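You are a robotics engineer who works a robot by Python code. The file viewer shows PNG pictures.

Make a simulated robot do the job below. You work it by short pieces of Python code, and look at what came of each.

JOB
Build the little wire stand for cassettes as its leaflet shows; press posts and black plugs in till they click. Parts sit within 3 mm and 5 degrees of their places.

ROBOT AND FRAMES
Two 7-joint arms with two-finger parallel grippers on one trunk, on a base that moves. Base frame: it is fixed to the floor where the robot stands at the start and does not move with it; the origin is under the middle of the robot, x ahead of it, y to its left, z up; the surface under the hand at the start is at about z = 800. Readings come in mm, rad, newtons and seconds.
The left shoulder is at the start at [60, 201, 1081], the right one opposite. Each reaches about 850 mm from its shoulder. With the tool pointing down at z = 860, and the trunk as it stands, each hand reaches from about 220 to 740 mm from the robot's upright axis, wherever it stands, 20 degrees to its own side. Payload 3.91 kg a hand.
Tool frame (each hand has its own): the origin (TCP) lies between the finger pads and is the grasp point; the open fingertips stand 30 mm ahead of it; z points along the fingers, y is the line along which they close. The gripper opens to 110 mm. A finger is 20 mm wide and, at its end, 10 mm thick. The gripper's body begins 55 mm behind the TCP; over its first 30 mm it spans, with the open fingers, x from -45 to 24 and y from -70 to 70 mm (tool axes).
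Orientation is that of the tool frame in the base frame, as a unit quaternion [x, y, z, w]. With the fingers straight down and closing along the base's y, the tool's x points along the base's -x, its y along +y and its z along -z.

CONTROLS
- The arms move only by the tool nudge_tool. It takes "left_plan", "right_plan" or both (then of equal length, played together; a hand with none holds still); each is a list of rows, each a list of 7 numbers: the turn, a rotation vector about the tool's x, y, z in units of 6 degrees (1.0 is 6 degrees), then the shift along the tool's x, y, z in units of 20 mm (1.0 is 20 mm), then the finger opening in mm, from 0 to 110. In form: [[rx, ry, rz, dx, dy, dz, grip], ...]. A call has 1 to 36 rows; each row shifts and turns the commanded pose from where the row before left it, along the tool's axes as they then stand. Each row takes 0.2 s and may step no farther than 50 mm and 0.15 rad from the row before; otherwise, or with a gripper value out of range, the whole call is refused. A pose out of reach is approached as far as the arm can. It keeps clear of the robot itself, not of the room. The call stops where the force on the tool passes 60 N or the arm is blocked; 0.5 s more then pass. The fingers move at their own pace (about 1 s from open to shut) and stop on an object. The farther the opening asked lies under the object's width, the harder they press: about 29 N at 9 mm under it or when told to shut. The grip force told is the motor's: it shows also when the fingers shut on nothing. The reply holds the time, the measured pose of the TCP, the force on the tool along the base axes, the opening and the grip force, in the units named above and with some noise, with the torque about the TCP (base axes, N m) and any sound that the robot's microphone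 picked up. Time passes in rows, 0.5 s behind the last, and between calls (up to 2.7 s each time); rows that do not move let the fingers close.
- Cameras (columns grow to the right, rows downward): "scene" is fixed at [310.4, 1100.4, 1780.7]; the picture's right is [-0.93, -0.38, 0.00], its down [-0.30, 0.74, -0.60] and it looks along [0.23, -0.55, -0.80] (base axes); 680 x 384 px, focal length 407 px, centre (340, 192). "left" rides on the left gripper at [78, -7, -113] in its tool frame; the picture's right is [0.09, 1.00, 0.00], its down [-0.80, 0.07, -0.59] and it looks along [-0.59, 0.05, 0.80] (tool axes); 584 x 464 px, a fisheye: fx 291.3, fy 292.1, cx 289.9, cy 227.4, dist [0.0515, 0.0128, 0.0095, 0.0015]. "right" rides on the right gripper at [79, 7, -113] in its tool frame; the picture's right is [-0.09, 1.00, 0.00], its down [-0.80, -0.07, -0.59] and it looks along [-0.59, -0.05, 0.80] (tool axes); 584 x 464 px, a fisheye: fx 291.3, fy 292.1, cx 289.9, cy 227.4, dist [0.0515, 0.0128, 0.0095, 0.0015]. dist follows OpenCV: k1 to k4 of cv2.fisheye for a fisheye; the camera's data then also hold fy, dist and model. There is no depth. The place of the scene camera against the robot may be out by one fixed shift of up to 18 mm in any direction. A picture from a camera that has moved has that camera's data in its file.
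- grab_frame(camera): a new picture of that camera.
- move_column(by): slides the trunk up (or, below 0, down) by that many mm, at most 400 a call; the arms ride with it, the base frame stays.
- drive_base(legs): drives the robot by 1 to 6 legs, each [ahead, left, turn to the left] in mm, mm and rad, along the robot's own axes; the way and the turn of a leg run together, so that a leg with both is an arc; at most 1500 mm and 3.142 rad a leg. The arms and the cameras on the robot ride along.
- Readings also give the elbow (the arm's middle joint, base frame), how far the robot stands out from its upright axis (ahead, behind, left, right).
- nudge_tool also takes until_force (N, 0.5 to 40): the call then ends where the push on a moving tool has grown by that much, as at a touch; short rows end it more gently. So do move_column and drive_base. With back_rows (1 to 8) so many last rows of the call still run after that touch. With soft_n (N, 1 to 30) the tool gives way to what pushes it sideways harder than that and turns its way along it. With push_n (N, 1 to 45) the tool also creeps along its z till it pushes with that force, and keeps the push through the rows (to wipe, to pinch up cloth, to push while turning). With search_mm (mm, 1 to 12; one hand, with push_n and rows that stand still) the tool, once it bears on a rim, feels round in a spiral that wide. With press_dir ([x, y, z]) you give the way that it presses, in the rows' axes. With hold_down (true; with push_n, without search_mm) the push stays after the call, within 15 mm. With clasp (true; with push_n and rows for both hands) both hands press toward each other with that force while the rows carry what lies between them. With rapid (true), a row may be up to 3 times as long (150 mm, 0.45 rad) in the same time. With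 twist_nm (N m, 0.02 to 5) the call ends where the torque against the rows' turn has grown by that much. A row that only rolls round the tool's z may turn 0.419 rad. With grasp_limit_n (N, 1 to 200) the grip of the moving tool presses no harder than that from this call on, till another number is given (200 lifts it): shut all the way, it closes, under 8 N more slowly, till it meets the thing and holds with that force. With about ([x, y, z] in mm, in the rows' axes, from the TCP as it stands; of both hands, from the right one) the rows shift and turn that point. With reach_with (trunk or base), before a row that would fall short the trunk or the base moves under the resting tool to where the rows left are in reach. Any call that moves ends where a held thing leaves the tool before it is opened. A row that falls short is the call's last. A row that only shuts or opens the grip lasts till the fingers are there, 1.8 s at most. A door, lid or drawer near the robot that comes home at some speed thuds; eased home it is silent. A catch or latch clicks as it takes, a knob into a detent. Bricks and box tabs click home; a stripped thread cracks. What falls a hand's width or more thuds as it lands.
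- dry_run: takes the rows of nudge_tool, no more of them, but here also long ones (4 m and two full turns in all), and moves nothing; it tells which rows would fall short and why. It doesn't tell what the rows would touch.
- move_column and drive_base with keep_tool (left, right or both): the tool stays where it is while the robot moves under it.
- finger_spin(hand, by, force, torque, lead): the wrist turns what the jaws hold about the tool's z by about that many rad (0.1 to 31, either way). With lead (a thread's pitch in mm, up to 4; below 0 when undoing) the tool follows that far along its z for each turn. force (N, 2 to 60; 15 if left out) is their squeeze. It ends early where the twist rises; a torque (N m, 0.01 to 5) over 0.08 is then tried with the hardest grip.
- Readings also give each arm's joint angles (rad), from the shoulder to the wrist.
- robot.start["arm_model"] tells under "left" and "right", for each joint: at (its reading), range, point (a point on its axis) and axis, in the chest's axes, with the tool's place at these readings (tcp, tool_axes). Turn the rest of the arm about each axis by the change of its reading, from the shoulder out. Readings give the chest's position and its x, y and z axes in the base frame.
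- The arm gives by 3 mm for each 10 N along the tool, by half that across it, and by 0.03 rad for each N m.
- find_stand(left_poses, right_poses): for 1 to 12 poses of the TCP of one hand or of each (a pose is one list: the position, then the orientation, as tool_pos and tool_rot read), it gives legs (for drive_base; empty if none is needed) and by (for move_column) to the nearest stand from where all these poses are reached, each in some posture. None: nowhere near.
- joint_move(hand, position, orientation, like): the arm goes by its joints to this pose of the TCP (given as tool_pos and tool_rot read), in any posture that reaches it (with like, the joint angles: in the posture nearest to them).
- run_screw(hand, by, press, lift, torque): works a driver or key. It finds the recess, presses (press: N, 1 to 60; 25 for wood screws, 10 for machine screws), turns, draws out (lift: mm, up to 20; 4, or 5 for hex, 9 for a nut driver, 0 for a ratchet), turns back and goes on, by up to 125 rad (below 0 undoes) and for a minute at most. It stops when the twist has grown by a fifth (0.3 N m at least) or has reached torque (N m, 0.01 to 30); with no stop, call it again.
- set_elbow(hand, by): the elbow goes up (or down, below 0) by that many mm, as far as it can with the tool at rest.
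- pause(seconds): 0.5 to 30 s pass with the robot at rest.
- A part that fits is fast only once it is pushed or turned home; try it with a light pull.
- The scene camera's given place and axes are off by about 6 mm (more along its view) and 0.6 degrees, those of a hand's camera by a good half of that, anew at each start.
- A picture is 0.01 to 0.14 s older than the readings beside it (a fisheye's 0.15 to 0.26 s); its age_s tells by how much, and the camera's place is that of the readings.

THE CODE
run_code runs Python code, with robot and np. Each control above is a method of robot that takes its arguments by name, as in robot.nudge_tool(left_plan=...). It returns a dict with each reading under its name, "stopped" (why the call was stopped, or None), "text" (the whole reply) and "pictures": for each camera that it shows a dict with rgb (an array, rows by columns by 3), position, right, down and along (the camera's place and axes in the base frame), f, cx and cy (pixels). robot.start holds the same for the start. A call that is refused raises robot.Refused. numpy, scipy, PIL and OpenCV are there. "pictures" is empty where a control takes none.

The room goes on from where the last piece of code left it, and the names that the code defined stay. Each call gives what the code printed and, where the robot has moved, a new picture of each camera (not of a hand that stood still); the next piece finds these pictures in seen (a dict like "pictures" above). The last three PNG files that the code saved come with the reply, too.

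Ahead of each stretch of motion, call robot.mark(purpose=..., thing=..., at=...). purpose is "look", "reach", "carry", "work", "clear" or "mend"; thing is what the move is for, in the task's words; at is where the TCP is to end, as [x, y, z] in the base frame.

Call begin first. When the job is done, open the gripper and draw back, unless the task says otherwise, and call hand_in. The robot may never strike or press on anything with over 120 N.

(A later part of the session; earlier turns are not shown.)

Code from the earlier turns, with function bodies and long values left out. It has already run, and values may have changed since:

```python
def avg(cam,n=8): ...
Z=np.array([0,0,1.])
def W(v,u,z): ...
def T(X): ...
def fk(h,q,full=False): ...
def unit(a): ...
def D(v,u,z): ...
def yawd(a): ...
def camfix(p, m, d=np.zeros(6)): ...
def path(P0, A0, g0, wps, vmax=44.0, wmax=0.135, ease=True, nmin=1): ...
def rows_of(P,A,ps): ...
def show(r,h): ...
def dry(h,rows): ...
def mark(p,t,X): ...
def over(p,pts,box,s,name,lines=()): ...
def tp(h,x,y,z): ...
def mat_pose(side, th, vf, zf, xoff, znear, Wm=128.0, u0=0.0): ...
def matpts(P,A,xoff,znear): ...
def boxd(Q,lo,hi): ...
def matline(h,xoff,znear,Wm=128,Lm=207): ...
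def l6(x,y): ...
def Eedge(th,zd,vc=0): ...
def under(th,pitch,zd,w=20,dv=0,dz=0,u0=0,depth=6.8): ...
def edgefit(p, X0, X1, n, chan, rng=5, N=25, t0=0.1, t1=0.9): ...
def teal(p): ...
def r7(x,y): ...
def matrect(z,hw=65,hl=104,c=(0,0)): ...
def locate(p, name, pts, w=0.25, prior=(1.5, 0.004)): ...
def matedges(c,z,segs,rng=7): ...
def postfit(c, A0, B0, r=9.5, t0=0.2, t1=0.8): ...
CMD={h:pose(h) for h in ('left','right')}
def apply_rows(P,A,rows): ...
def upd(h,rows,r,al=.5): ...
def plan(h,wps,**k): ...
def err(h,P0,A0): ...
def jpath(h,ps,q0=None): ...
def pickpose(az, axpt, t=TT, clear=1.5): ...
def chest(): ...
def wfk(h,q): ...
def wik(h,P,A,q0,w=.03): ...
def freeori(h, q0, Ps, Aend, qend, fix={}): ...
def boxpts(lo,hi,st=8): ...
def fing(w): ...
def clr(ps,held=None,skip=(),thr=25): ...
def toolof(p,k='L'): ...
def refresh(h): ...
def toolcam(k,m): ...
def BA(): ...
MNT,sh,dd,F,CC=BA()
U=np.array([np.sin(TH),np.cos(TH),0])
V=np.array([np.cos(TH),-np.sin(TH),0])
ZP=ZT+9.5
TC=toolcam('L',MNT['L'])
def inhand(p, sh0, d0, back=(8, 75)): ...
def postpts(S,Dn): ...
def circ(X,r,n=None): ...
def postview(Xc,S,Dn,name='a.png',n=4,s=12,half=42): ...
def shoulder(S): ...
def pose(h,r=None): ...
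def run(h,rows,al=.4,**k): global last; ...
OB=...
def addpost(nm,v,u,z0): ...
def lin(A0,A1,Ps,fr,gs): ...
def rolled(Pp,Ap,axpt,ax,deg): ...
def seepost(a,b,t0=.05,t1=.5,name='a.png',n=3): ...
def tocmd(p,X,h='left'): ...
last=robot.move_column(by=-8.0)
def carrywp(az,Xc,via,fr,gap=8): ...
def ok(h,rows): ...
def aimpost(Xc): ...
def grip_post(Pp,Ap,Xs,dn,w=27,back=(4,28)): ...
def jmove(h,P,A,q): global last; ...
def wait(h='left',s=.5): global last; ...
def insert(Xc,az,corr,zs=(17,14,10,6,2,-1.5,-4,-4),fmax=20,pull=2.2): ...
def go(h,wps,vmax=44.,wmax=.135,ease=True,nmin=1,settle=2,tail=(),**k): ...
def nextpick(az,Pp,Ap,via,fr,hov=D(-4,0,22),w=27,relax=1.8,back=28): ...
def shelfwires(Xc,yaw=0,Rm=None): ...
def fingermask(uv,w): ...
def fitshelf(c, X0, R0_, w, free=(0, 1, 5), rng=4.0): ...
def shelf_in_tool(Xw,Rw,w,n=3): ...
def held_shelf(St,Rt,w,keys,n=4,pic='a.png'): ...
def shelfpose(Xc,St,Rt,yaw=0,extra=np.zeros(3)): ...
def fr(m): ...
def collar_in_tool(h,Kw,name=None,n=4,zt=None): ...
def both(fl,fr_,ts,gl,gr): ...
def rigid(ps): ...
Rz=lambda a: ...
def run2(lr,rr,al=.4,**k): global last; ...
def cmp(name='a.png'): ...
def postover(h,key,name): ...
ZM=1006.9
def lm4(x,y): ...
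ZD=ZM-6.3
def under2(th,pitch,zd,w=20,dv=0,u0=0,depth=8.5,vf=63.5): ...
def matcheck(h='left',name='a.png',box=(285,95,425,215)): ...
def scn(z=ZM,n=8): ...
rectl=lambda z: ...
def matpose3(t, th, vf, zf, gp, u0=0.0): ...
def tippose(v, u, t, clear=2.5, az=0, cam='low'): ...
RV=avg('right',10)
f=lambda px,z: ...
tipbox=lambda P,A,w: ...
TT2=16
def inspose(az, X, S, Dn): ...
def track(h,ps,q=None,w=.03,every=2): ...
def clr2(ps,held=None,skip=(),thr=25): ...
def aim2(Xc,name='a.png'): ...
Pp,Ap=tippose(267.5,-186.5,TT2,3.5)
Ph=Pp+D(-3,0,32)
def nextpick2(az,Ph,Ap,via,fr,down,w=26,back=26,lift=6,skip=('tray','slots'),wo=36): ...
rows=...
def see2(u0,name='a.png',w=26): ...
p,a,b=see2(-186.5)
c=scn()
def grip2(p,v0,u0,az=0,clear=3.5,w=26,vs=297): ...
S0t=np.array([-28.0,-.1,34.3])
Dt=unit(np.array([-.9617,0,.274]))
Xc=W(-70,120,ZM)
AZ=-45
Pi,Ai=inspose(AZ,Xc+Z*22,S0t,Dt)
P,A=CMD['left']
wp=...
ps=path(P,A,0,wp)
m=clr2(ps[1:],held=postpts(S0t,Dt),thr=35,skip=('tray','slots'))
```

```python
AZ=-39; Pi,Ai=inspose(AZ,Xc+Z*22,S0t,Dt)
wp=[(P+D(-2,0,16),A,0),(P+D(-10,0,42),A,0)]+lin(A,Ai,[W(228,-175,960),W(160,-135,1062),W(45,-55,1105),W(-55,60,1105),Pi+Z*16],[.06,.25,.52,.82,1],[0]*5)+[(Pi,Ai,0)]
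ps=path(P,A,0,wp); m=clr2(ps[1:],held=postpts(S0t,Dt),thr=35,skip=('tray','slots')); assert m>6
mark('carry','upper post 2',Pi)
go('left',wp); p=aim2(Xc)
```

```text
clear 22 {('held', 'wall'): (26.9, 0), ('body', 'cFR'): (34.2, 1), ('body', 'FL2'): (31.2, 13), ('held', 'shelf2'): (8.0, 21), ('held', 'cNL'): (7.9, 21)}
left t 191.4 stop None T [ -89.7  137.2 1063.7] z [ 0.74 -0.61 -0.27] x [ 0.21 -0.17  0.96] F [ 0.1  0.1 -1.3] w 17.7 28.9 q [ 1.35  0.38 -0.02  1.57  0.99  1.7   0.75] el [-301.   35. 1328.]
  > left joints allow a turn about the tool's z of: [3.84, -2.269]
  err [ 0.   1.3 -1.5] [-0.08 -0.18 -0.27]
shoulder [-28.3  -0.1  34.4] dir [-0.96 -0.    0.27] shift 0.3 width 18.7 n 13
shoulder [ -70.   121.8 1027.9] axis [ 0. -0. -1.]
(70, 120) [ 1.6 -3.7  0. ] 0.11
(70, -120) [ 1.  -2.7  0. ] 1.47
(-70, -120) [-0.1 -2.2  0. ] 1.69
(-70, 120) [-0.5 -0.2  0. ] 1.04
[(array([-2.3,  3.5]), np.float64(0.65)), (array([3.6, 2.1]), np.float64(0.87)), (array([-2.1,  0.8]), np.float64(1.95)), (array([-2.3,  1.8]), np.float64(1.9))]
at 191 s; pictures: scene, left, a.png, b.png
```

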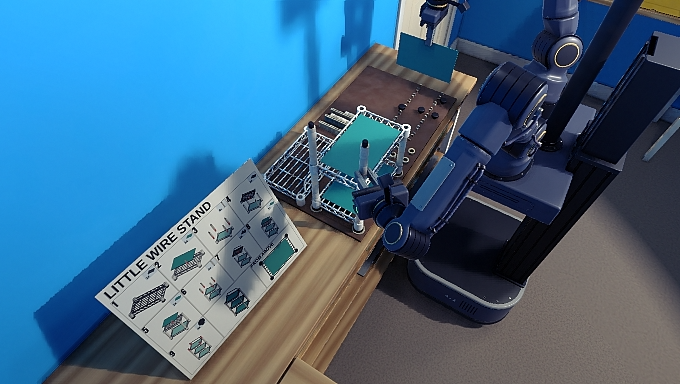

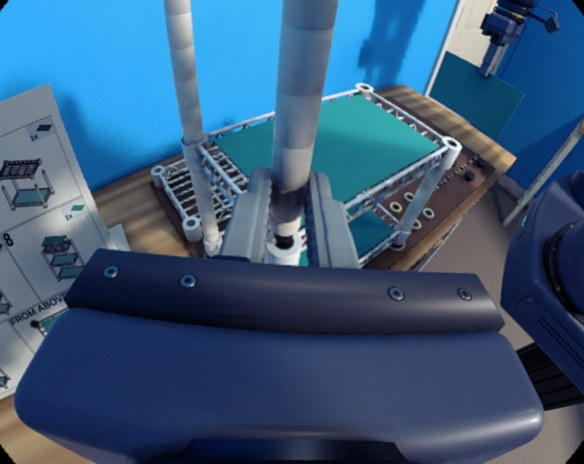

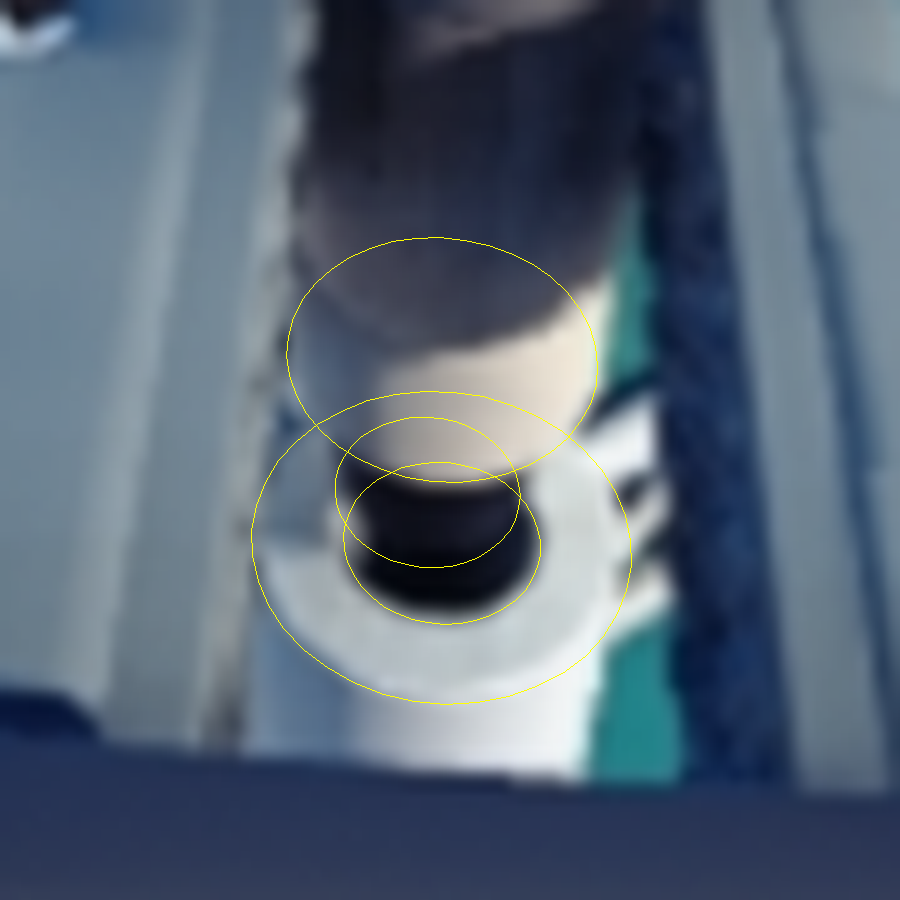

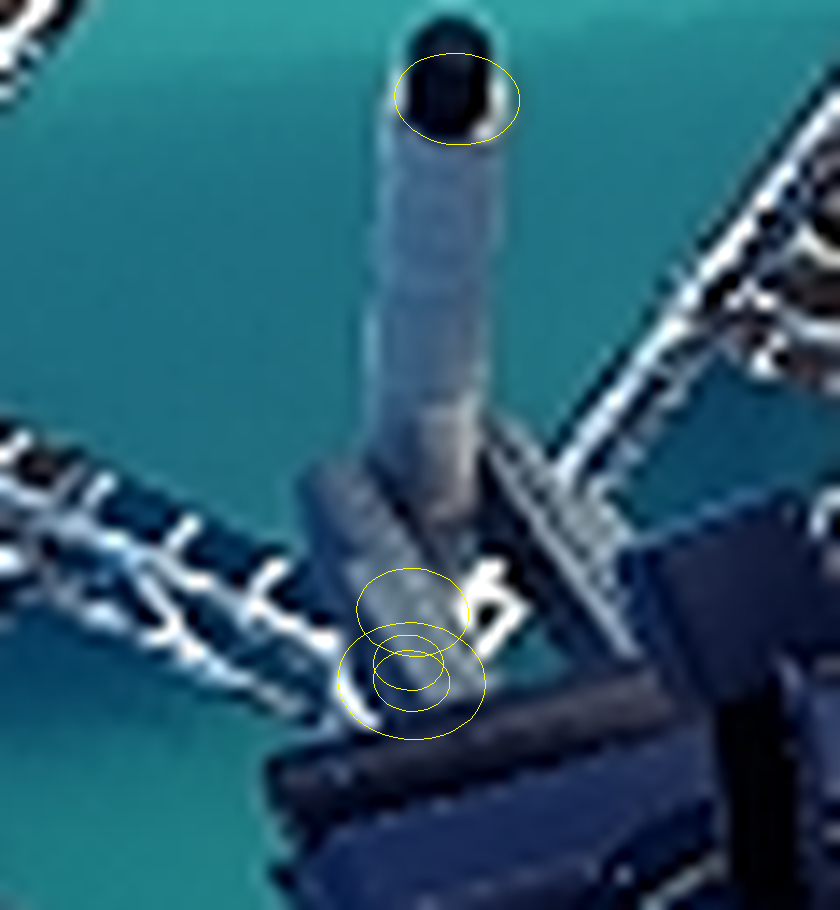

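```python
S0t=np.array([-28.3,0,34.4])
r=insert(Xc,AZ,D(.6,-1.4,0),pull=3.2); print(r.get('left_mean force'),r['left_wrist_torque'],T(CMD['left'][0]+CMD['left'][1]@S0t))
def flush(Xc):
    p=avg('left',4); c=camfix(p,MNT['L']); P,A=toolof(p); Xs=P+A@S0t; dn=A@Dt
    over(c,[],(240,190,330,280),8,'a.png',[circ(Xs,12.75,dn),circ(Xs,9.5,dn)])
flush(Xc)
```

```text
left t 193.8 stop None T [ -89.7  135.3 1044.9] z [ 0.75 -0.6  -0.28] x [ 0.22 -0.17  0.96] F [ 0.8  3.9 -2.5] w 17.7 29.5 q [ 1.35  0.4  -0.02  1.6   0.99  1.66  0.71] el [-299.   38. 1321.]
  > left joints allow a turn about the tool's z of: [3.84, -2.269]
  > heard: snap
shoulder - collar [-0.01 -0.37  1.3 ]
[-0.21, 2.76, -2.49] [0.15, 0.05, 0.09] [ -69.43  118.98 1010.1 ]
at 194 s; pictures: scene, left, a.png
```

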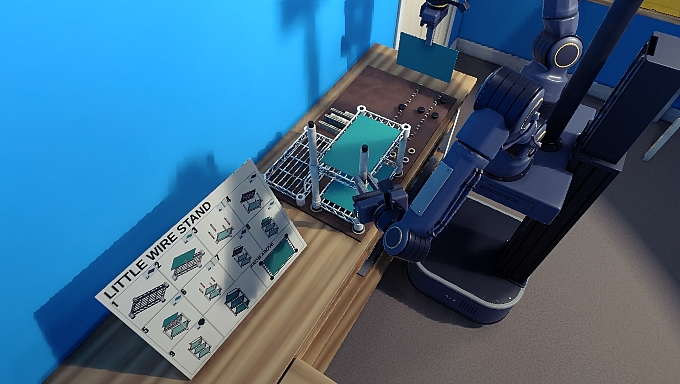

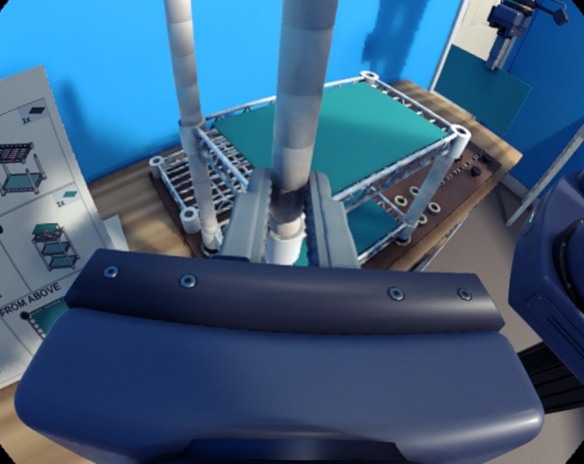

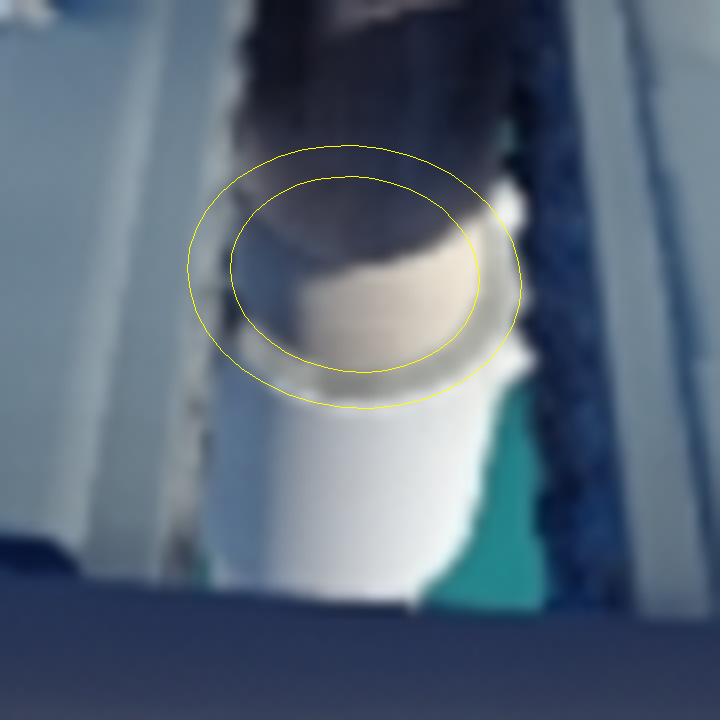

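```python
addpost('NL2',-70,120,ZM)
cr=camfix(RV,MNT['R'])
over(cr,[],(195,5,275,75),12,'a.png',[[W(40,-262,818),W(47,-262,818),W(47,-254,818),W(40,-254,818),W(40,-262,818)],circ(W(61,-257.4,ZP),6,V)])
Ppush,Apush=tippose(45,-238.3,-24,5.5); print(T(Ppush),[T(Ppush+Apush@np.array([x,0,30])).round(1) for x in(-10,0,10)])
Ph=Ppush+D(13,0,40)
rows,ps,m=nextpick2(AZ,Ph,Apush,[W(-135,105,1062),W(-125,10,1090),W(-60,-115,1095),W(30,-215,1050),W(62,-238,950)],[.04,.25,.55,.82,.97],down=4.7)
track('left',ps,every=2); print(len(rows),m)
```

```text
[  57.23 -238.3   846.17] [array([  54.2, -238.3,  814.7]), array([  45. , -238.3,  818.8]), array([  35.9, -238.3,  822.8])]
clear 21 {('fing', 'NL2'): (11.4, 0), ('body', 'NL2'): (0.0, 5)}
0 [-108.  151. 1049.] [ 1.39  0.43 -0.04  1.53  0.97  1.73  0.72] 0.0 el [-302.   48. 1314.] wr [-261.  275. 1105.]
2 [-135.   86. 1068.] [ 1.39  0.27 -0.03  1.72  0.84  1.76  0.55] 0.0 el [-311.    9. 1347.] wr [-267.  230. 1131.]
4 [-130.   39. 1084.] [1.31 0.18 0.04 1.77 0.7  1.76 0.46] 0.0 el [-312.  -17. 1365.] wr [-228.  202. 1160.]
6 [-121.   -6. 1091.] [1.22 0.11 0.12 1.82 0.58 1.73 0.4 ] 0.0 el [-315.  -38. 1376.] wr [-182.  167. 1182.]
8 [-101.  -51. 1094.] [1.09 0.08 0.23 1.85 0.48 1.66 0.4 ] 0.0 el [-316.  -49. 1381.] wr [-124.  121. 1203.]
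10 [ -74.  -94. 1095.] [0.94 0.1  0.35 1.83 0.38 1.58 0.46] 0.0 el [-308.  -45. 1379.] wr [ -62.   65. 1222.]
12 [ -44. -137. 1093.] [0.76 0.19 0.47 1.77 0.24 1.53 0.55] 0.0 el [-282.  -32. 1369.] wr [  -1.    1. 1238.]
14 [  -6. -181. 1077.] [0.54 0.36 0.53 1.67 0.04 1.5  0.65] 0.0 el [-226.  -21. 1349.] wr [  61.  -73. 1239.]
16 [  29. -214. 1051.] [ 0.35  0.54  0.54  1.54 -0.16  1.53  0.67] 0.0 el [-164.  -32. 1324.] wr [ 110. -143. 1226.]
18 [  54. -234.  988.] [ 0.22  0.73  0.5   1.49 -0.39  1.49  0.62] 0.0 el [-107.  -55. 1292.] wr [ 140. -204. 1172.]
20 [  69. -238.  904.] [ 0.17  0.92  0.43  1.47 -0.57  1.38  0.56] 0.0 el [ -63.  -75. 1250.] wr [ 153. -235. 1091.]
21 [  70. -238.  886.] [ 0.16  0.96  0.42  1.46 -0.59  1.35  0.55] 0.0 el [ -56.  -78. 1240.] wr [ 154. -238. 1073.]
28 0.0
at 194 s; pictures: scene, a.png
```

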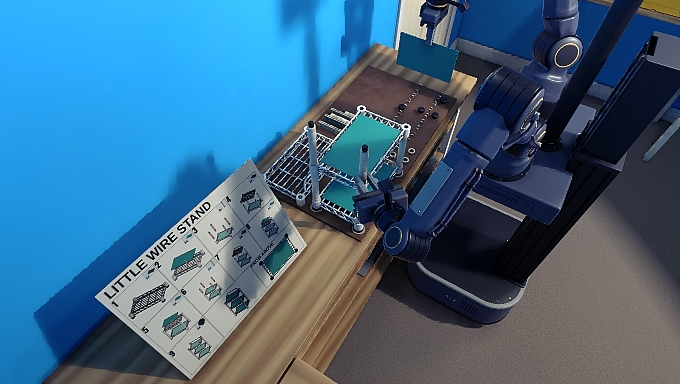

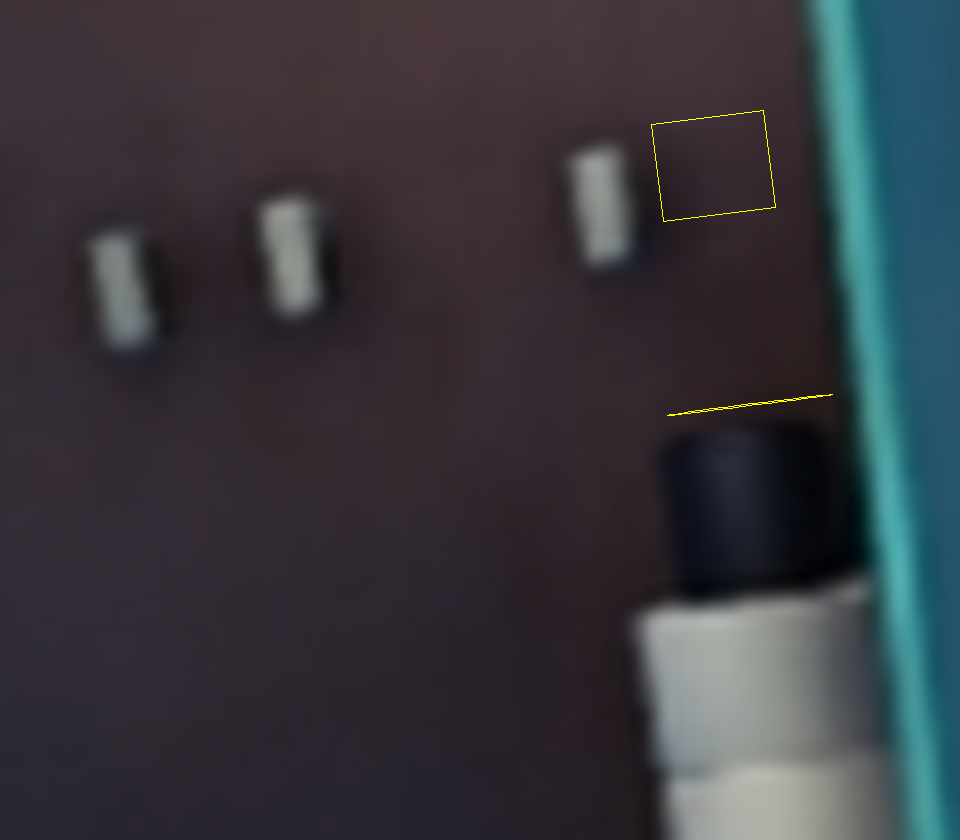

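```python
Ppush,Apush=tippose(45,-238,-12,5.5); Ph=Ppush+D(7,0,40)
rows,ps,m=nextpick2(AZ,Ph,Apush,[W(-138,105,1062),W(-135,10,1088),W(-85,-105,1095),W(15,-212,1050),W(54,-238,950)],[.02,.15,.42,.78,.97],down=4.7,w=27)
track('left',ps,every=2); print(len(rows),m); clr2(ps[3:],thr=40,skip=('tray','slots'))
```

```text
clear 22 {('fing', 'NL2'): (13.4, 0), ('body', 'NL2'): (23.0, 5)}
0 [-108.  151. 1049.] [ 1.39  0.43 -0.04  1.54  0.98  1.73  0.72] 0.0 el [-302.   48. 1314.] wr [-261.  275. 1105.]
2 [-138.   82. 1069.] [ 1.4   0.25 -0.04  1.77  0.87  1.74  0.56] 0.0 el [-314.    2. 1352.] wr [-278.  218. 1130.]
4 [-135.    8. 1088.] [1.33 0.08 0.03 1.93 0.75 1.7  0.44] 0.0 el [-322.  -47. 1380.] wr [-246.  163. 1163.]
6 [-122.  -42. 1092.] [ 1.23 -0.01  0.12  2.    0.67  1.62  0.38] 0.0 el [-329.  -73. 1391.] wr [-202.  123. 1184.]
8 [ -99.  -83. 1095.] [ 1.11 -0.04  0.25  2.    0.59  1.53  0.38] 0.0 el [-334.  -82. 1394.] wr [-147.   83. 1206.]
10 [ -75. -120. 1094.] [ 0.98 -0.02  0.39  1.97  0.49  1.44  0.43] 0.0 el [-331.  -75. 1392.] wr [ -92.   37. 1225.]
12 [ -46. -155. 1087.] [0.83 0.07 0.51 1.91 0.33 1.35 0.52] 0.0 el [-311.  -54. 1383.] wr [ -37.  -16. 1237.]
14 [ -15. -186. 1072.] [0.65 0.22 0.59 1.83 0.11 1.29 0.62] 0.0 el [-268.  -31. 1367.] wr [  14.  -73. 1241.]
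16 [  12. -210. 1052.] [ 0.47  0.38  0.6   1.74 -0.13  1.3   0.68] 0.0 el [-217.  -26. 1348.] wr [  55. -129. 1236.]
18 [  38. -229. 1012.] [ 0.31  0.54  0.57  1.68 -0.36  1.28  0.68] 0.0 el [-163.  -37. 1327.] wr [  86. -183. 1206.]
20 [  54. -238.  946.] [ 0.2   0.71  0.5   1.67 -0.59  1.21  0.65] 0.0 el [-113.  -57. 1298.] wr [  99. -228. 1146.]
22 [  58. -238.  886.] [ 0.19  0.83  0.43  1.69 -0.71  1.1   0.67] 0.0 el [ -83.  -66. 1271.] wr [ 100. -238. 1087.]
29 13.4
clear 20 {('body', 'NL2'): (23.0, 3), ('body', 'shelf2'): (35.8, 16), ('body', 'cFR'): (25.7, 16), ('body', 'FR'): (37.4, 18)}
at 194 s; pictures: scene
```

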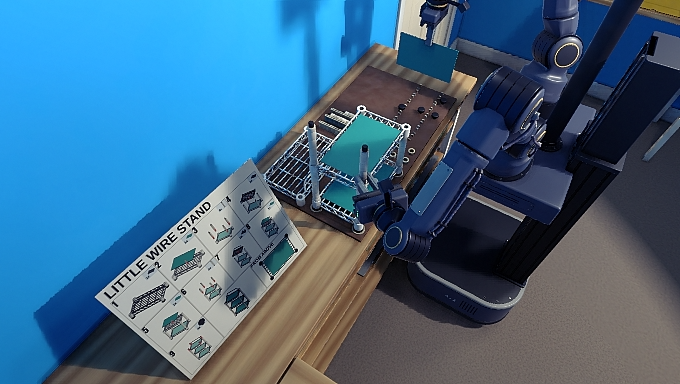

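```python
mark('reach','upper posts 3 and 4',Ppush)
run('left',rows); err('left',Ph,Apush)
p=avg('left',5); cl=camfix(p,MNT['L'])
over(cl,[],(190,60,420,290),4.5,'a.png',[circ(W(110.3,-220,ZP),9.5,V),circ(W(76.5,-258,ZP),9.5,V),circ(W(96.3,-220,ZP),6,V),circ(W(62.5,-258,ZP),6,V),[W(v_,-238,834) for v_ in (31.5,100,247)]]+tipbox(Ppush,Apush,27))
c=scn(); over(c,[],(285,75,425,215),7,'b.png',[circ(W(70,120,ZM+126),9.5),circ(W(-70,120,ZM+126),9.5),rectl(ZD+2)])
```

```text
left t 200.9 stop None T [  59.  -238.3  886.2] z [-0.21 -0.   -0.98] x [-0.98  0.    0.21] F [-1.   0.1 -1. ] w 26.3 0.1 q [ 0.21  0.83  0.46  1.69 -0.73  1.11  0.68] el [ -83.  -60. 1270.]
  > left joints allow a turn about the tool's z of: [4.014, -3.665]
  err [ 1.2 -0.3  0. ] [-0.14 -0.01 -0.19]
[(array([-1.7,  3.6]), np.float64(0.8)), (array([ 2.9, -3.7]), np.float64(0.71)), (array([-2.8,  1.2]), np.float64(1.95)), (array([-1.5,  0.8]), np.float64(1.89))]
at 201 s; pictures: scene, left, a.png, b.png
```

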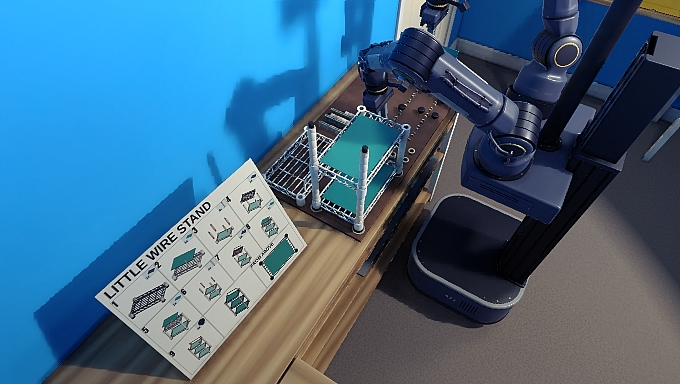

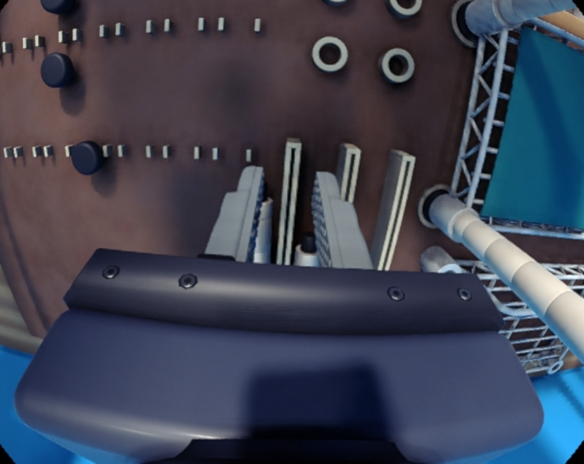

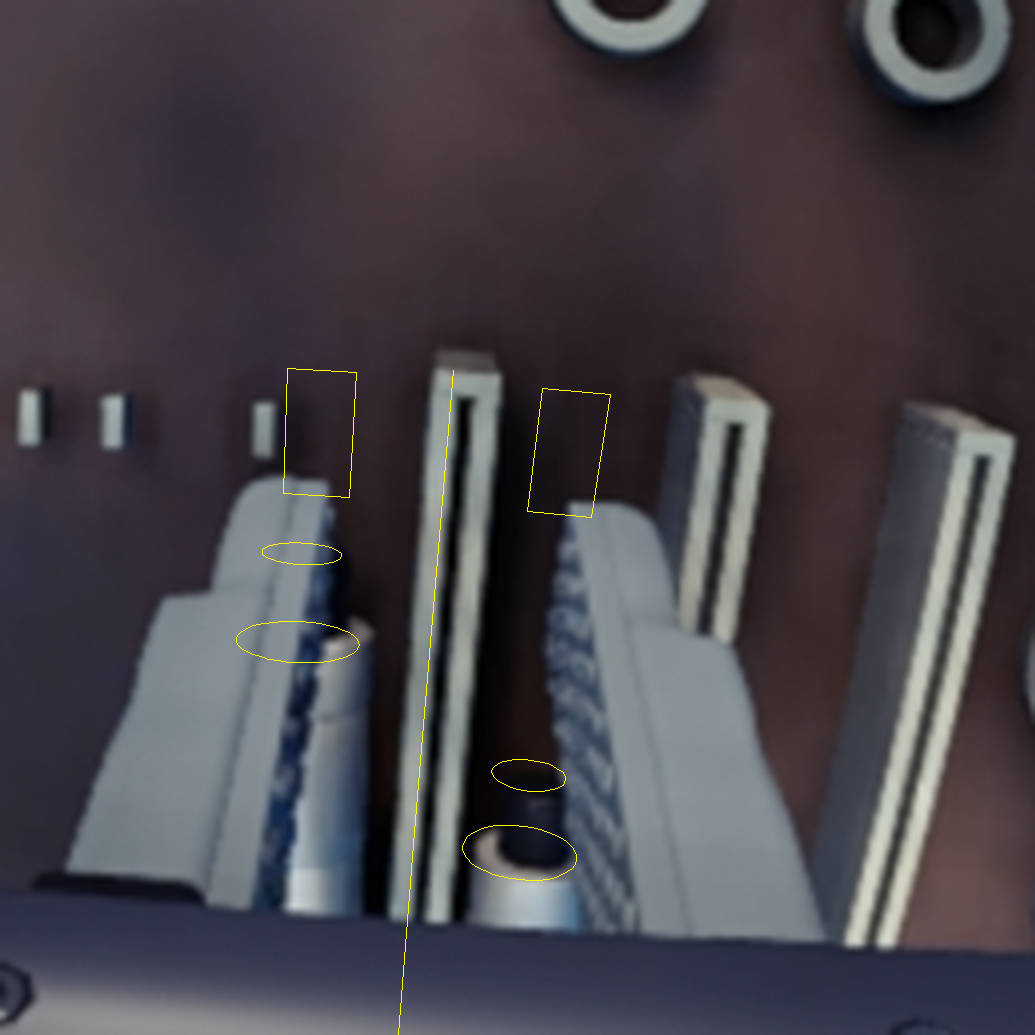

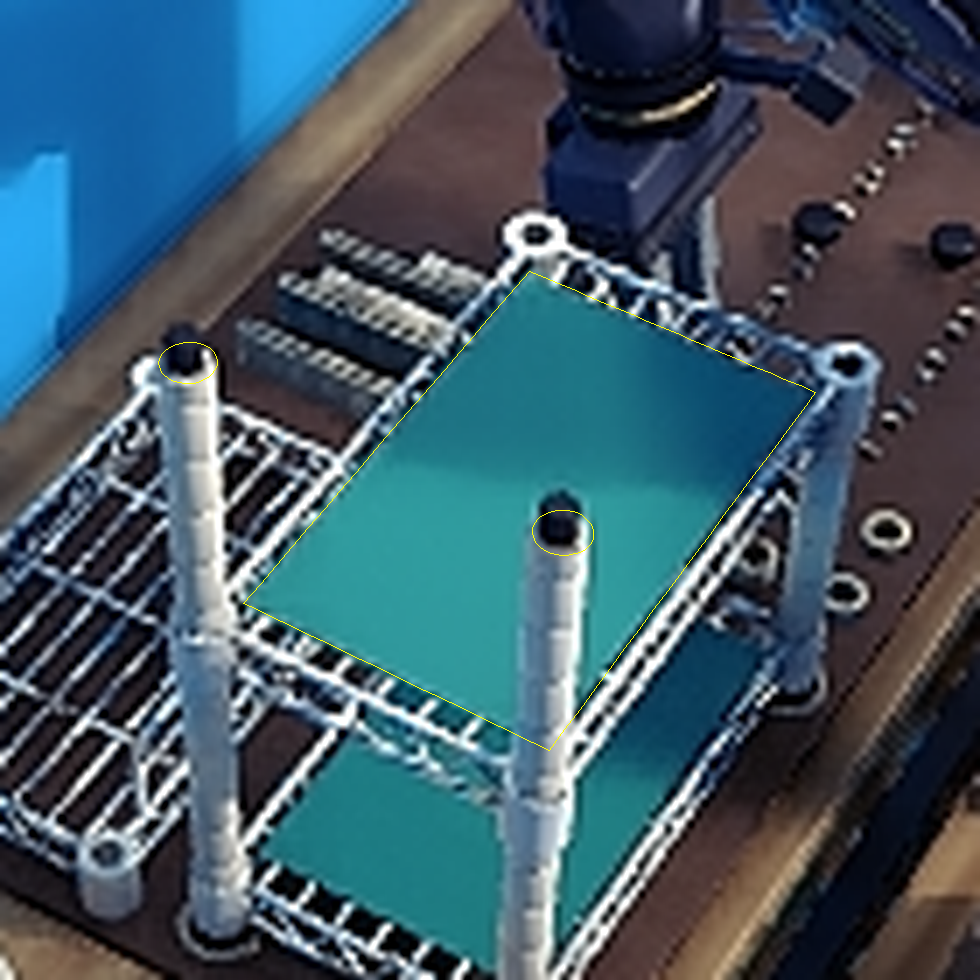

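```python
UC=-237.2
P,A=CMD['left']
P0,A0=tippose(45,UC,-12,5.5)
ps=path(P,A,27,[(P0+D(2,0,14),A0,27),(P0,A0,27)],vmax=14,ease=False)
for v_,t_,c_ in zip(np.linspace(45,149.5,8)[1:],np.linspace(-12,0,8)[1:],[5,4,3.5,3.5,3.5,3.5,3.5]): ps.append(tippose(v_,UC,t_,c_)+(27,))
assert clr2(ps,thr=25,skip=('slots','tray'))>8
rows=rows_of(P,A,ps)+[[0]*6+[27]]; ok('left',rows)
mark('work','upper posts 3 and 4 (slide them out of the slots)',ps[-1][0])
r=run('left',rows,until_force=9); err('left',*ps[-1][:2])
R=avg('right',5); cr=camfix(R,MNT['R']); c=scn()
over(c,[],(305,80,385,150),12,'b.png',[circ(W(298,-219,ZP),9.5,V),circ(W(312,-219,ZP),6,V),circ(W(298,-256,ZP),9.5,V),circ(W(312,-256,ZP),6,V),[W(320.5,-100,808),W(320.5,-300,808)]])
over(cr,[],(430,120,584,290),6,'a.png',[circ(W(298,-256,ZP),9.5,V),circ(W(172,-256,ZP),9.5,V)])
```

```text
clear 10 {}
left t 206.9 stop None T [ 150.1 -236.9  842.7] z [-0.01 -0.   -1.  ] x [-1.   -0.    0.01] F [-0.7  0.7  0.3] w 26.3 0.1 q [ 0.17  0.99  0.39  1.48 -0.86  0.95  0.66] el [ -50.  -80. 1231.]
  > left joints allow a turn about the tool's z of: [3.84, -3.491]
  err [ 0.6  0.3 -0. ] [-0.11  0.35  0.  ]
[(array([-1.6,  3.5]), np.float64(0.92)), (array([ 3. , -3.7]), np.float64(0.7)), (array([-2. ,  0.6]), np.float64(1.95)), (array([-1.1,  1.2]), np.float64(1.77))]
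at 207 s; pictures: scene, left, b.png, a.png
```

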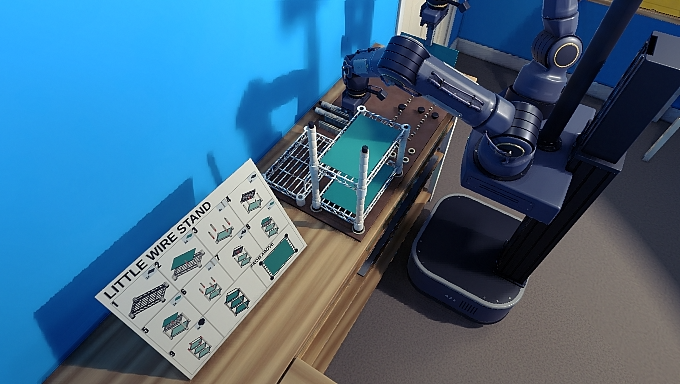

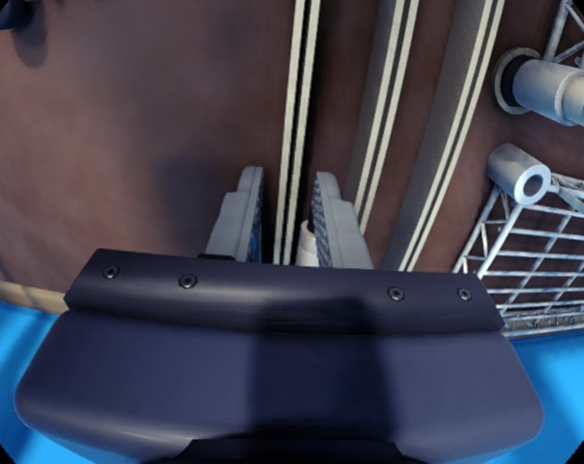

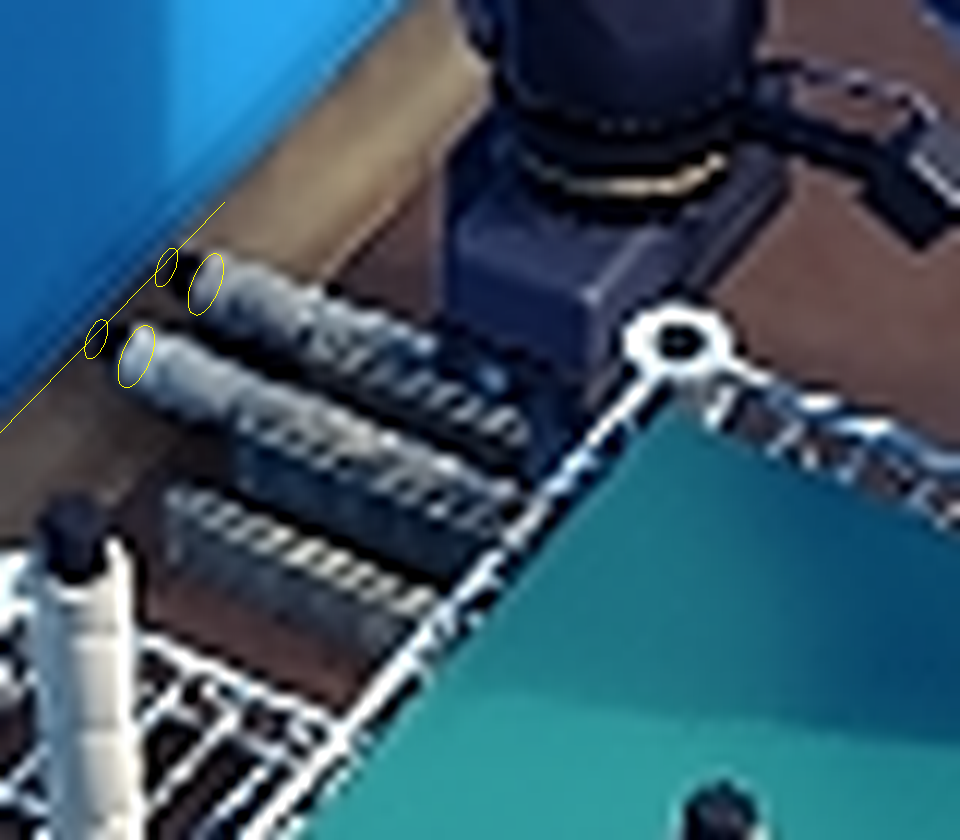

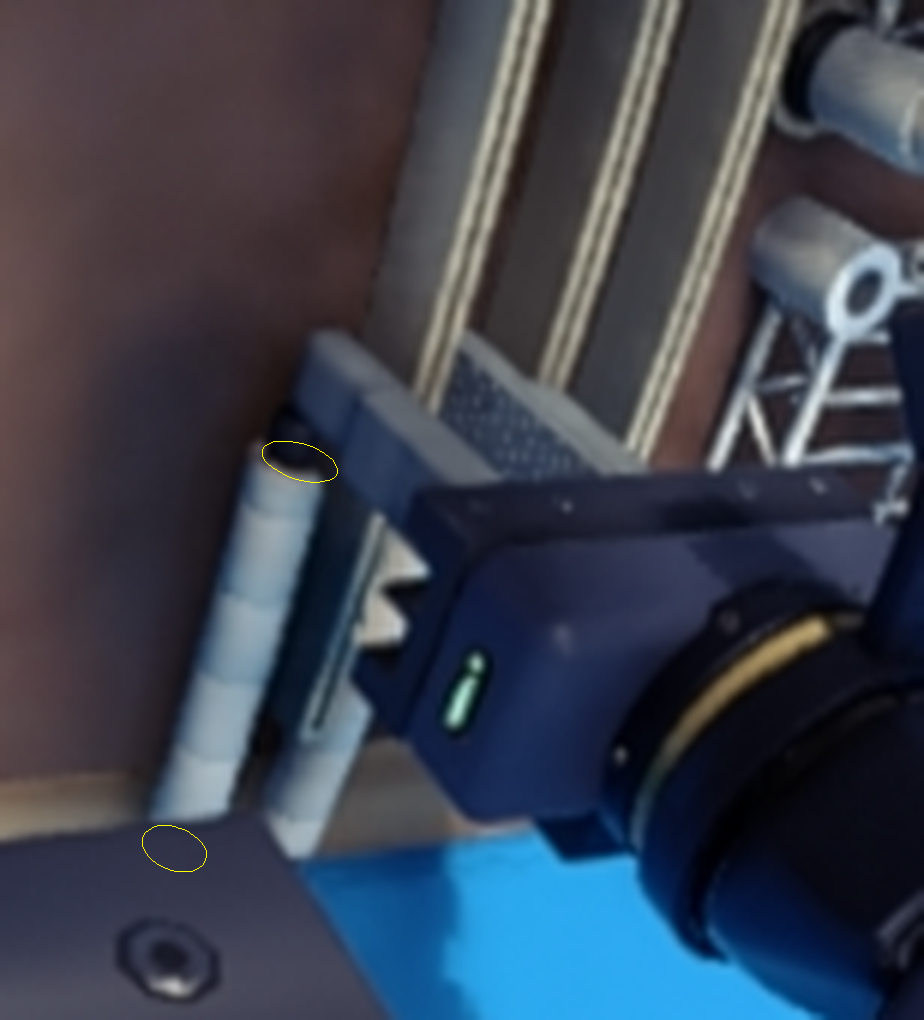

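```python
def segd(p0,p1,q0,q1):
    a=p0+np.linspace(0,1,25)[:,None]*(p1-p0); b=q0+np.linspace(0,1,15)[:,None]*(q1-q0); return np.linalg.norm(a[:,None]-b[None],axis=2).min()
PST={'FL':(70,120),'NL':(-70,120),'FR':(70,-120),'NR':(-70,-120)}
def armclr(h,ps,posts,q=None,dU=0,dZ=0,ztop=1147,show=True):
    q=np.array(last[h+'_joint angles']) if q is None else q; Rc,c_=chest(); out={}; sh=U*dU+Z*dZ; em=0; qs=[]
    for i,(P,A,g) in enumerate(ps):
        q,e1,e2=wik(h,P-sh,A,q,.03); em=max(em,e1); qs.append(q); pts=np.array([T(Rc@p+c_+sh) for p in fk(h,q,True)[2]])
        for nm,(a,b,r) in dict(up=(pts[1],pts[3],55),el=(pts[3],pts[3],65),fore=(pts[3],pts[5],48),fore2=(pts[4],pts[5],45),wr=(pts[5],pts[6],52)).items():
            for k in posts:
                d=segd(a,b,np.array([*PST[k],1007.]),np.array([*PST[k],ztop]))-r-8
                if d<45 and d<out.get((nm,k),(1e9,))[0]: out[(nm,k)]=(round(d),i)
    qs=np.array(qs)
    if show: print('arm',out,'q end',q.round(2),'el',pts[3].round(),'ik err',round(em,1),'j2min',qs[:,1].min().round(2),'j4max',qs[:,3].max().round(2),'j6max',np.abs(qs[:,5]).max().round(2))
    return q
def lift2(P,A): return [(P+D(-2,0,16),A,0),(P+D(-10,0,42),A,0)]
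P,A=CMD['left']; Pp,Ap=tippose(267.3,-219.5,TT2,3.5); Ph=Pp+D(-3,0,32)
hop=lin(A,Ap,[P+D(-2,0,10),P+D(6,0,30),W(205,-229,881),Ph],[0,.1,.6,1],[26]*4)
q=armclr('left',path(P,A,27,hop+[(Pp,Ap,26)]),['FL','NL']); qP6=q
held=postpts(S0t,Dt); sk=('tray','slots')
for az in (-20,-30,-40):
    print('FR az',az)
    Pi,Ai=inspose(az,W(70,-120,ZM+22),S0t,Dt)
    wp=lift2(Pp,Ap)+lin(Ap,Ai,[W(228,-212,960),W(170,-185,1062),W(100,-140,1095),Pi+Z*16],[.06,.33,.7,1],[0]*4)+[(Pi,Ai,0),(Pi-Z*22,Ai,0)]
    ps=path(Pp,Ap,0,wp); clr2(ps[2:-2],held=held,thr=35,skip=sk); q=armclr('left',ps,['FL','NL'],qP6)
```

```text
arm {} q end [ 0.16  1.09  0.35  1.22 -0.99  0.79  0.61] el [ -31.  -92. 1203.] ik err 0.0 j2min 0.94 j4max 1.49 j6max 0.97
FR az -20
clear 21 {('held', 'cFR'): (26.1, 20), ('held', 'shelf2'): (26.3, 20)}
arm {} q end [1.53 0.28 1.03 2.39 2.04 0.64 0.07] el [-323.    9. 1346.] ik err 0.0 j2min 0.04 j4max 2.39 j6max 0.95
FR az -30
clear 20 {('held', 'cFR'): (26.1, 19), ('held', 'shelf2'): (26.3, 19)}
arm {} q end [1.46 0.3  0.89 2.27 1.6  0.7  0.4 ] el [-316.   12. 1344.] ik err 0.0 j2min 0.12 j4max 2.27 j6max 1.0
FR az -40
clear 20 {('body', 'NL2'): (15.3, 18), ('held', 'cFR'): (25.9, 19), ('held', 'shelf2'): (26.0, 19)}
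arm {('wr', 'NL'): (31, 20), ('fore', 'NL'): (35, 20), ('fore2', 'NL'): (38, 20)} q end [1.4  0.34 0.81 2.14 1.26 0.8  0.63] el [-307.   24. 1334.] ik err 0.0 j2min 0.21 j4max 2.14 j6max 1.06
at 207 s; pictures: none, as the robot has not moved
```

```python
def elbow_family(h,P,A,q,j3s):
    Rc,c_=chest(); out=[]
    for j3 in j3s:
        q0=q.copy()
        for it in range(8):
            q0[2]=j3; q0,e1,e2=wik(h,P,A,q0,.03)
        out.append(q0); print(round(j3,2),q0.round(2),T(Rc@fk(h,q0,True)[2][3]+c_).round())
    return out
fam=elbow_family('left',Pp,Ap,qP6,[.35,.15,0,-.15,-.3,-.45])
Pp5,Ap5=tippose(267.3,-256,TT2,3.5); Ph5=Pp5+D(-3,0,32)
def simrest(q0,az1=-30,az2=-35,show=True):
    Pi,Ai=inspose(az1,W(70,-120,ZM+22),S0t,Dt)
    wp=lift2(Pp,Ap)+lin(Ap,Ai,[W(228,-212,960),W(170,-185,1062),W(100,-140,1095),Pi+Z*16],[.06,.33,.7,1],[0]*4)+[(Pi,Ai,0),(Pi-Z*22,Ai,0)]
    ps=path(Pp,Ap,0,wp); q=armclr('left',ps,['FL','NL'],q0)
    P0_=Pi-Z*22
    wp=[(P0_-yawd(az1)*26+Z*6,Ai,36)]+lin(Ai,Ap5,[W(-5,-150,1075),W(0,-230,1100),W(90,-285,1090),W(190,-275,1010),W(240,-258,930),Ph5,Pp5],[.03,.25,.6,.88,.98,1,1],[30]+[26]*6)
    ps=path(P0_,Ai,36,wp); addpost('FR2',70,-120,ZM); clr2(ps[2:-2],thr=35,skip=sk); q=armclr('left',ps,['FL','NL','FR'],q)
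    Pi,Ai=inspose(az2,W(-70,-120,ZM+22),S0t,Dt)
    wp=lift2(Pp5,Ap5)+lin(Ap5,Ai,[W(220,-262,960),W(130,-275,1070),W(10,-245,1105),W(-75,-165,1100),Pi+Z*16],[.03,.18,.48,.8,1],[0]*5)+[(Pi,Ai,0),(Pi-Z*22,Ai,0)]
    ps=path(Pp5,Ap5,0,wp); clr2(ps[2:-2],held=held,thr=35,skip=sk); q=armclr('left',ps,['FL','NL','FR'],q); OB.pop('FR2')
for q0 in fam[2:]: print('---',q0[2].round(2)); simrest(q0)
```

```text
0.35 [ 0.16  1.09  0.35  1.22 -0.98  0.79  0.61] [ -31.  -92. 1203.]
0.15 [ 0.06  1.07  0.16  1.22 -0.78  0.71  0.52] [ -31. -119. 1221.]
0 [-0.02  1.06  0.02  1.22 -0.61  0.66  0.43] [ -32. -140. 1230.]
-0.15 [-0.09  1.06 -0.12  1.22 -0.43  0.63  0.33] [ -33. -161. 1237.]
-0.3 [-0.16  1.08 -0.24  1.22 -0.25  0.6   0.22] [ -33. -181. 1241.]
-0.45 [-0.23  1.09 -0.37  1.22 -0.07  0.59  0.1 ] [ -35. -202. 1242.]
--- 0.02
arm {} q end [0.82 0.2  0.16 2.27 1.66 0.9  0.41] el [-281.  -31. 1368.] ik err 0.0 j2min 0.08 j4max 2.27 j6max 0.95
clear 21 {('body', 'FR2'): (23.1, 12)}
arm {('fore', 'FR'): (7, 24), ('fore2', 'FR'): (10, 24)} q end [-0.    1.1   0.16  1.21 -0.8   0.73  0.6 ] el [ -26. -139. 1218.] ik err 0.0 j2min -0.13 j4max 2.45 j6max 0.97
clear 21 {('body', 'FR2'): (21.0, 6), ('held', 'cNR'): (28.2, 20), ('held', 'shelf2'): (28.4, 20)}
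arm {('fore', 'FR'): (12, 0), ('fore2', 'FR'): (15, 0)} q end [ 0.73 -0.   -0.44  2.48  1.2   1.27  0.38] el [-327.  -75. 1391.] ik err 0.0 j2min -0.28 j4max 2.48 j6max 1.27
--- -0.12
arm {} q end [ 0.62  0.2  -0.06  2.27  1.67  0.94  0.42] el [-272.  -41. 1372.] ik err 0.0 j2min 0.07 j4max 2.27 j6max 0.95
clear 21 {('body', 'FR2'): (23.1, 12)}
arm {('fore', 'FR'): (19, 24), ('fore2', 'FR'): (22, 24)} q end [-0.07  1.09  0.05  1.21 -0.66  0.69  0.53] el [ -27. -157. 1226.] ik err 0.0 j2min -0.13 j4max 2.45 j6max 1.0
clear 21 {('body', 'FR2'): (21.0, 6), ('held', 'cNR'): (28.2, 20), ('held', 'shelf2'): (28.4, 20)}
arm {('fore', 'FR'): (24, 0), ('fore2', 'FR'): (27, 0)} q end [ 0.56 -0.   -0.62  2.48  1.2   1.27  0.38] el [-327.  -75. 1391.] ik err 0.0 j2min -0.29 j4max 2.48 j6max 1.27
--- -0.24
arm {} q end [ 0.44  0.2  -0.25  2.27  1.68  0.98  0.42] el [-265.  -50. 1374.] ik err 0.0 j2min 0.08 j4max 2.27 j6max 0.98
clear 21 {('body', 'FR2'): (23.1, 12)}
arm {('fore', 'FR'): (31, 24), ('fore2', 'FR'): (34, 24)} q end [-0.13  1.09 -0.07  1.21 -0.52  0.65  0.45] el [ -29. -174. 1232.] ik err 0.0 j2min -0.12 j4max 2.45 j6max 1.03
clear 21 {('body', 'FR2'): (21.0, 6), ('held', 'cNR'): (28.2, 20), ('held', 'shelf2'): (28.4, 20)}
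arm {('fore', 'FR'): (35, 0), ('fore2', 'FR'): (38, 0)} q end [ 0.37 -0.   -0.8   2.48  1.2   1.27  0.38] el [-327.  -75. 1391.] ik err 0.0 j2min -0.31 j4max 2.48 j6max 1.27
--- -0.37
arm {} q end [ 0.27  0.22 -0.44  2.27  1.69  1.02  0.43] el [-256.  -59. 1377.] ik err 0.0 j2min 0.08 j4max 2.27 j6max 1.02
clear 21 {('body', 'FR2'): (23.1, 12)}
arm {('fore', 'FR'): (42, 24), ('fore2', 'FR'): (45, 24)} q end [-0.19  1.1  -0.17  1.21 -0.38  0.63  0.36] el [ -31. -191. 1237.] ik err 0.0 j2min -0.13 j4max 2.45 j6max 1.06
clear 21 {('body', 'FR2'): (21.0, 6), ('held', 'cNR'): (28.2, 20), ('held', 'shelf2'): (28.4, 20)}
arm {} q end [ 0.18 -0.   -1.    2.48  1.2   1.27  0.38] el [-328.  -75. 1391.] ik err 0.0 j2min -0.35 j4max 2.48 j6max 1.27
at 207 s; pictures: none, as the robot has not moved
```

```python
P,A=CMD['left']; ps=path(P,A,27,hop,vmax=32); assert clr2(ps,thr=20,skip=sk)>8
mark('reach','upper post 3',Pp)
go('left',hop,vmax=32,settle=0)
last=robot.set_elbow(hand='left',by=38); refresh('left'); show(last,'left'); err('left',Ph,Ap)
p,a,b=see2(-219.5)
```

```text
clear 6 {}
left t 208.6 stop None T [ 256.8 -219.5  877.3] z [ 0.28 -0.   -0.96] x [-0.96 -0.   -0.28] F [0.4 0.9 0.5] w 26.3 0.0 q [ 0.15  1.02  0.38  1.25 -0.96  0.84  0.6 ] el [ -43.  -89. 1223.]
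  > left joints allow a turn about the tool's z of: [3.665, -3.491]
  err [-0.2  0.   1. ] [-0.08  0.    0.02]
left t 209.8 stop None T [ 256.7 -219.8  877. ] z [ 0.28 -0.   -0.96] x [-0.96 -0.   -0.28] F [ 0.1  1.1 -0.5] w 26.3 0.0 q [-0.1   0.99 -0.08  1.25 -0.47  0.68  0.35] el [ -45. -149. 1257.]
  err [-0.3 -0.3  0.7] [-0.21 -0.04  0.01]
[ 174.5  -217.19  818.7 ] [ 295.8  -219.01  818.7 ] 19.099999999999966 tool [ 256.04 -219.7   877.11]
at 210 s; pictures: scene, left, a.png
```

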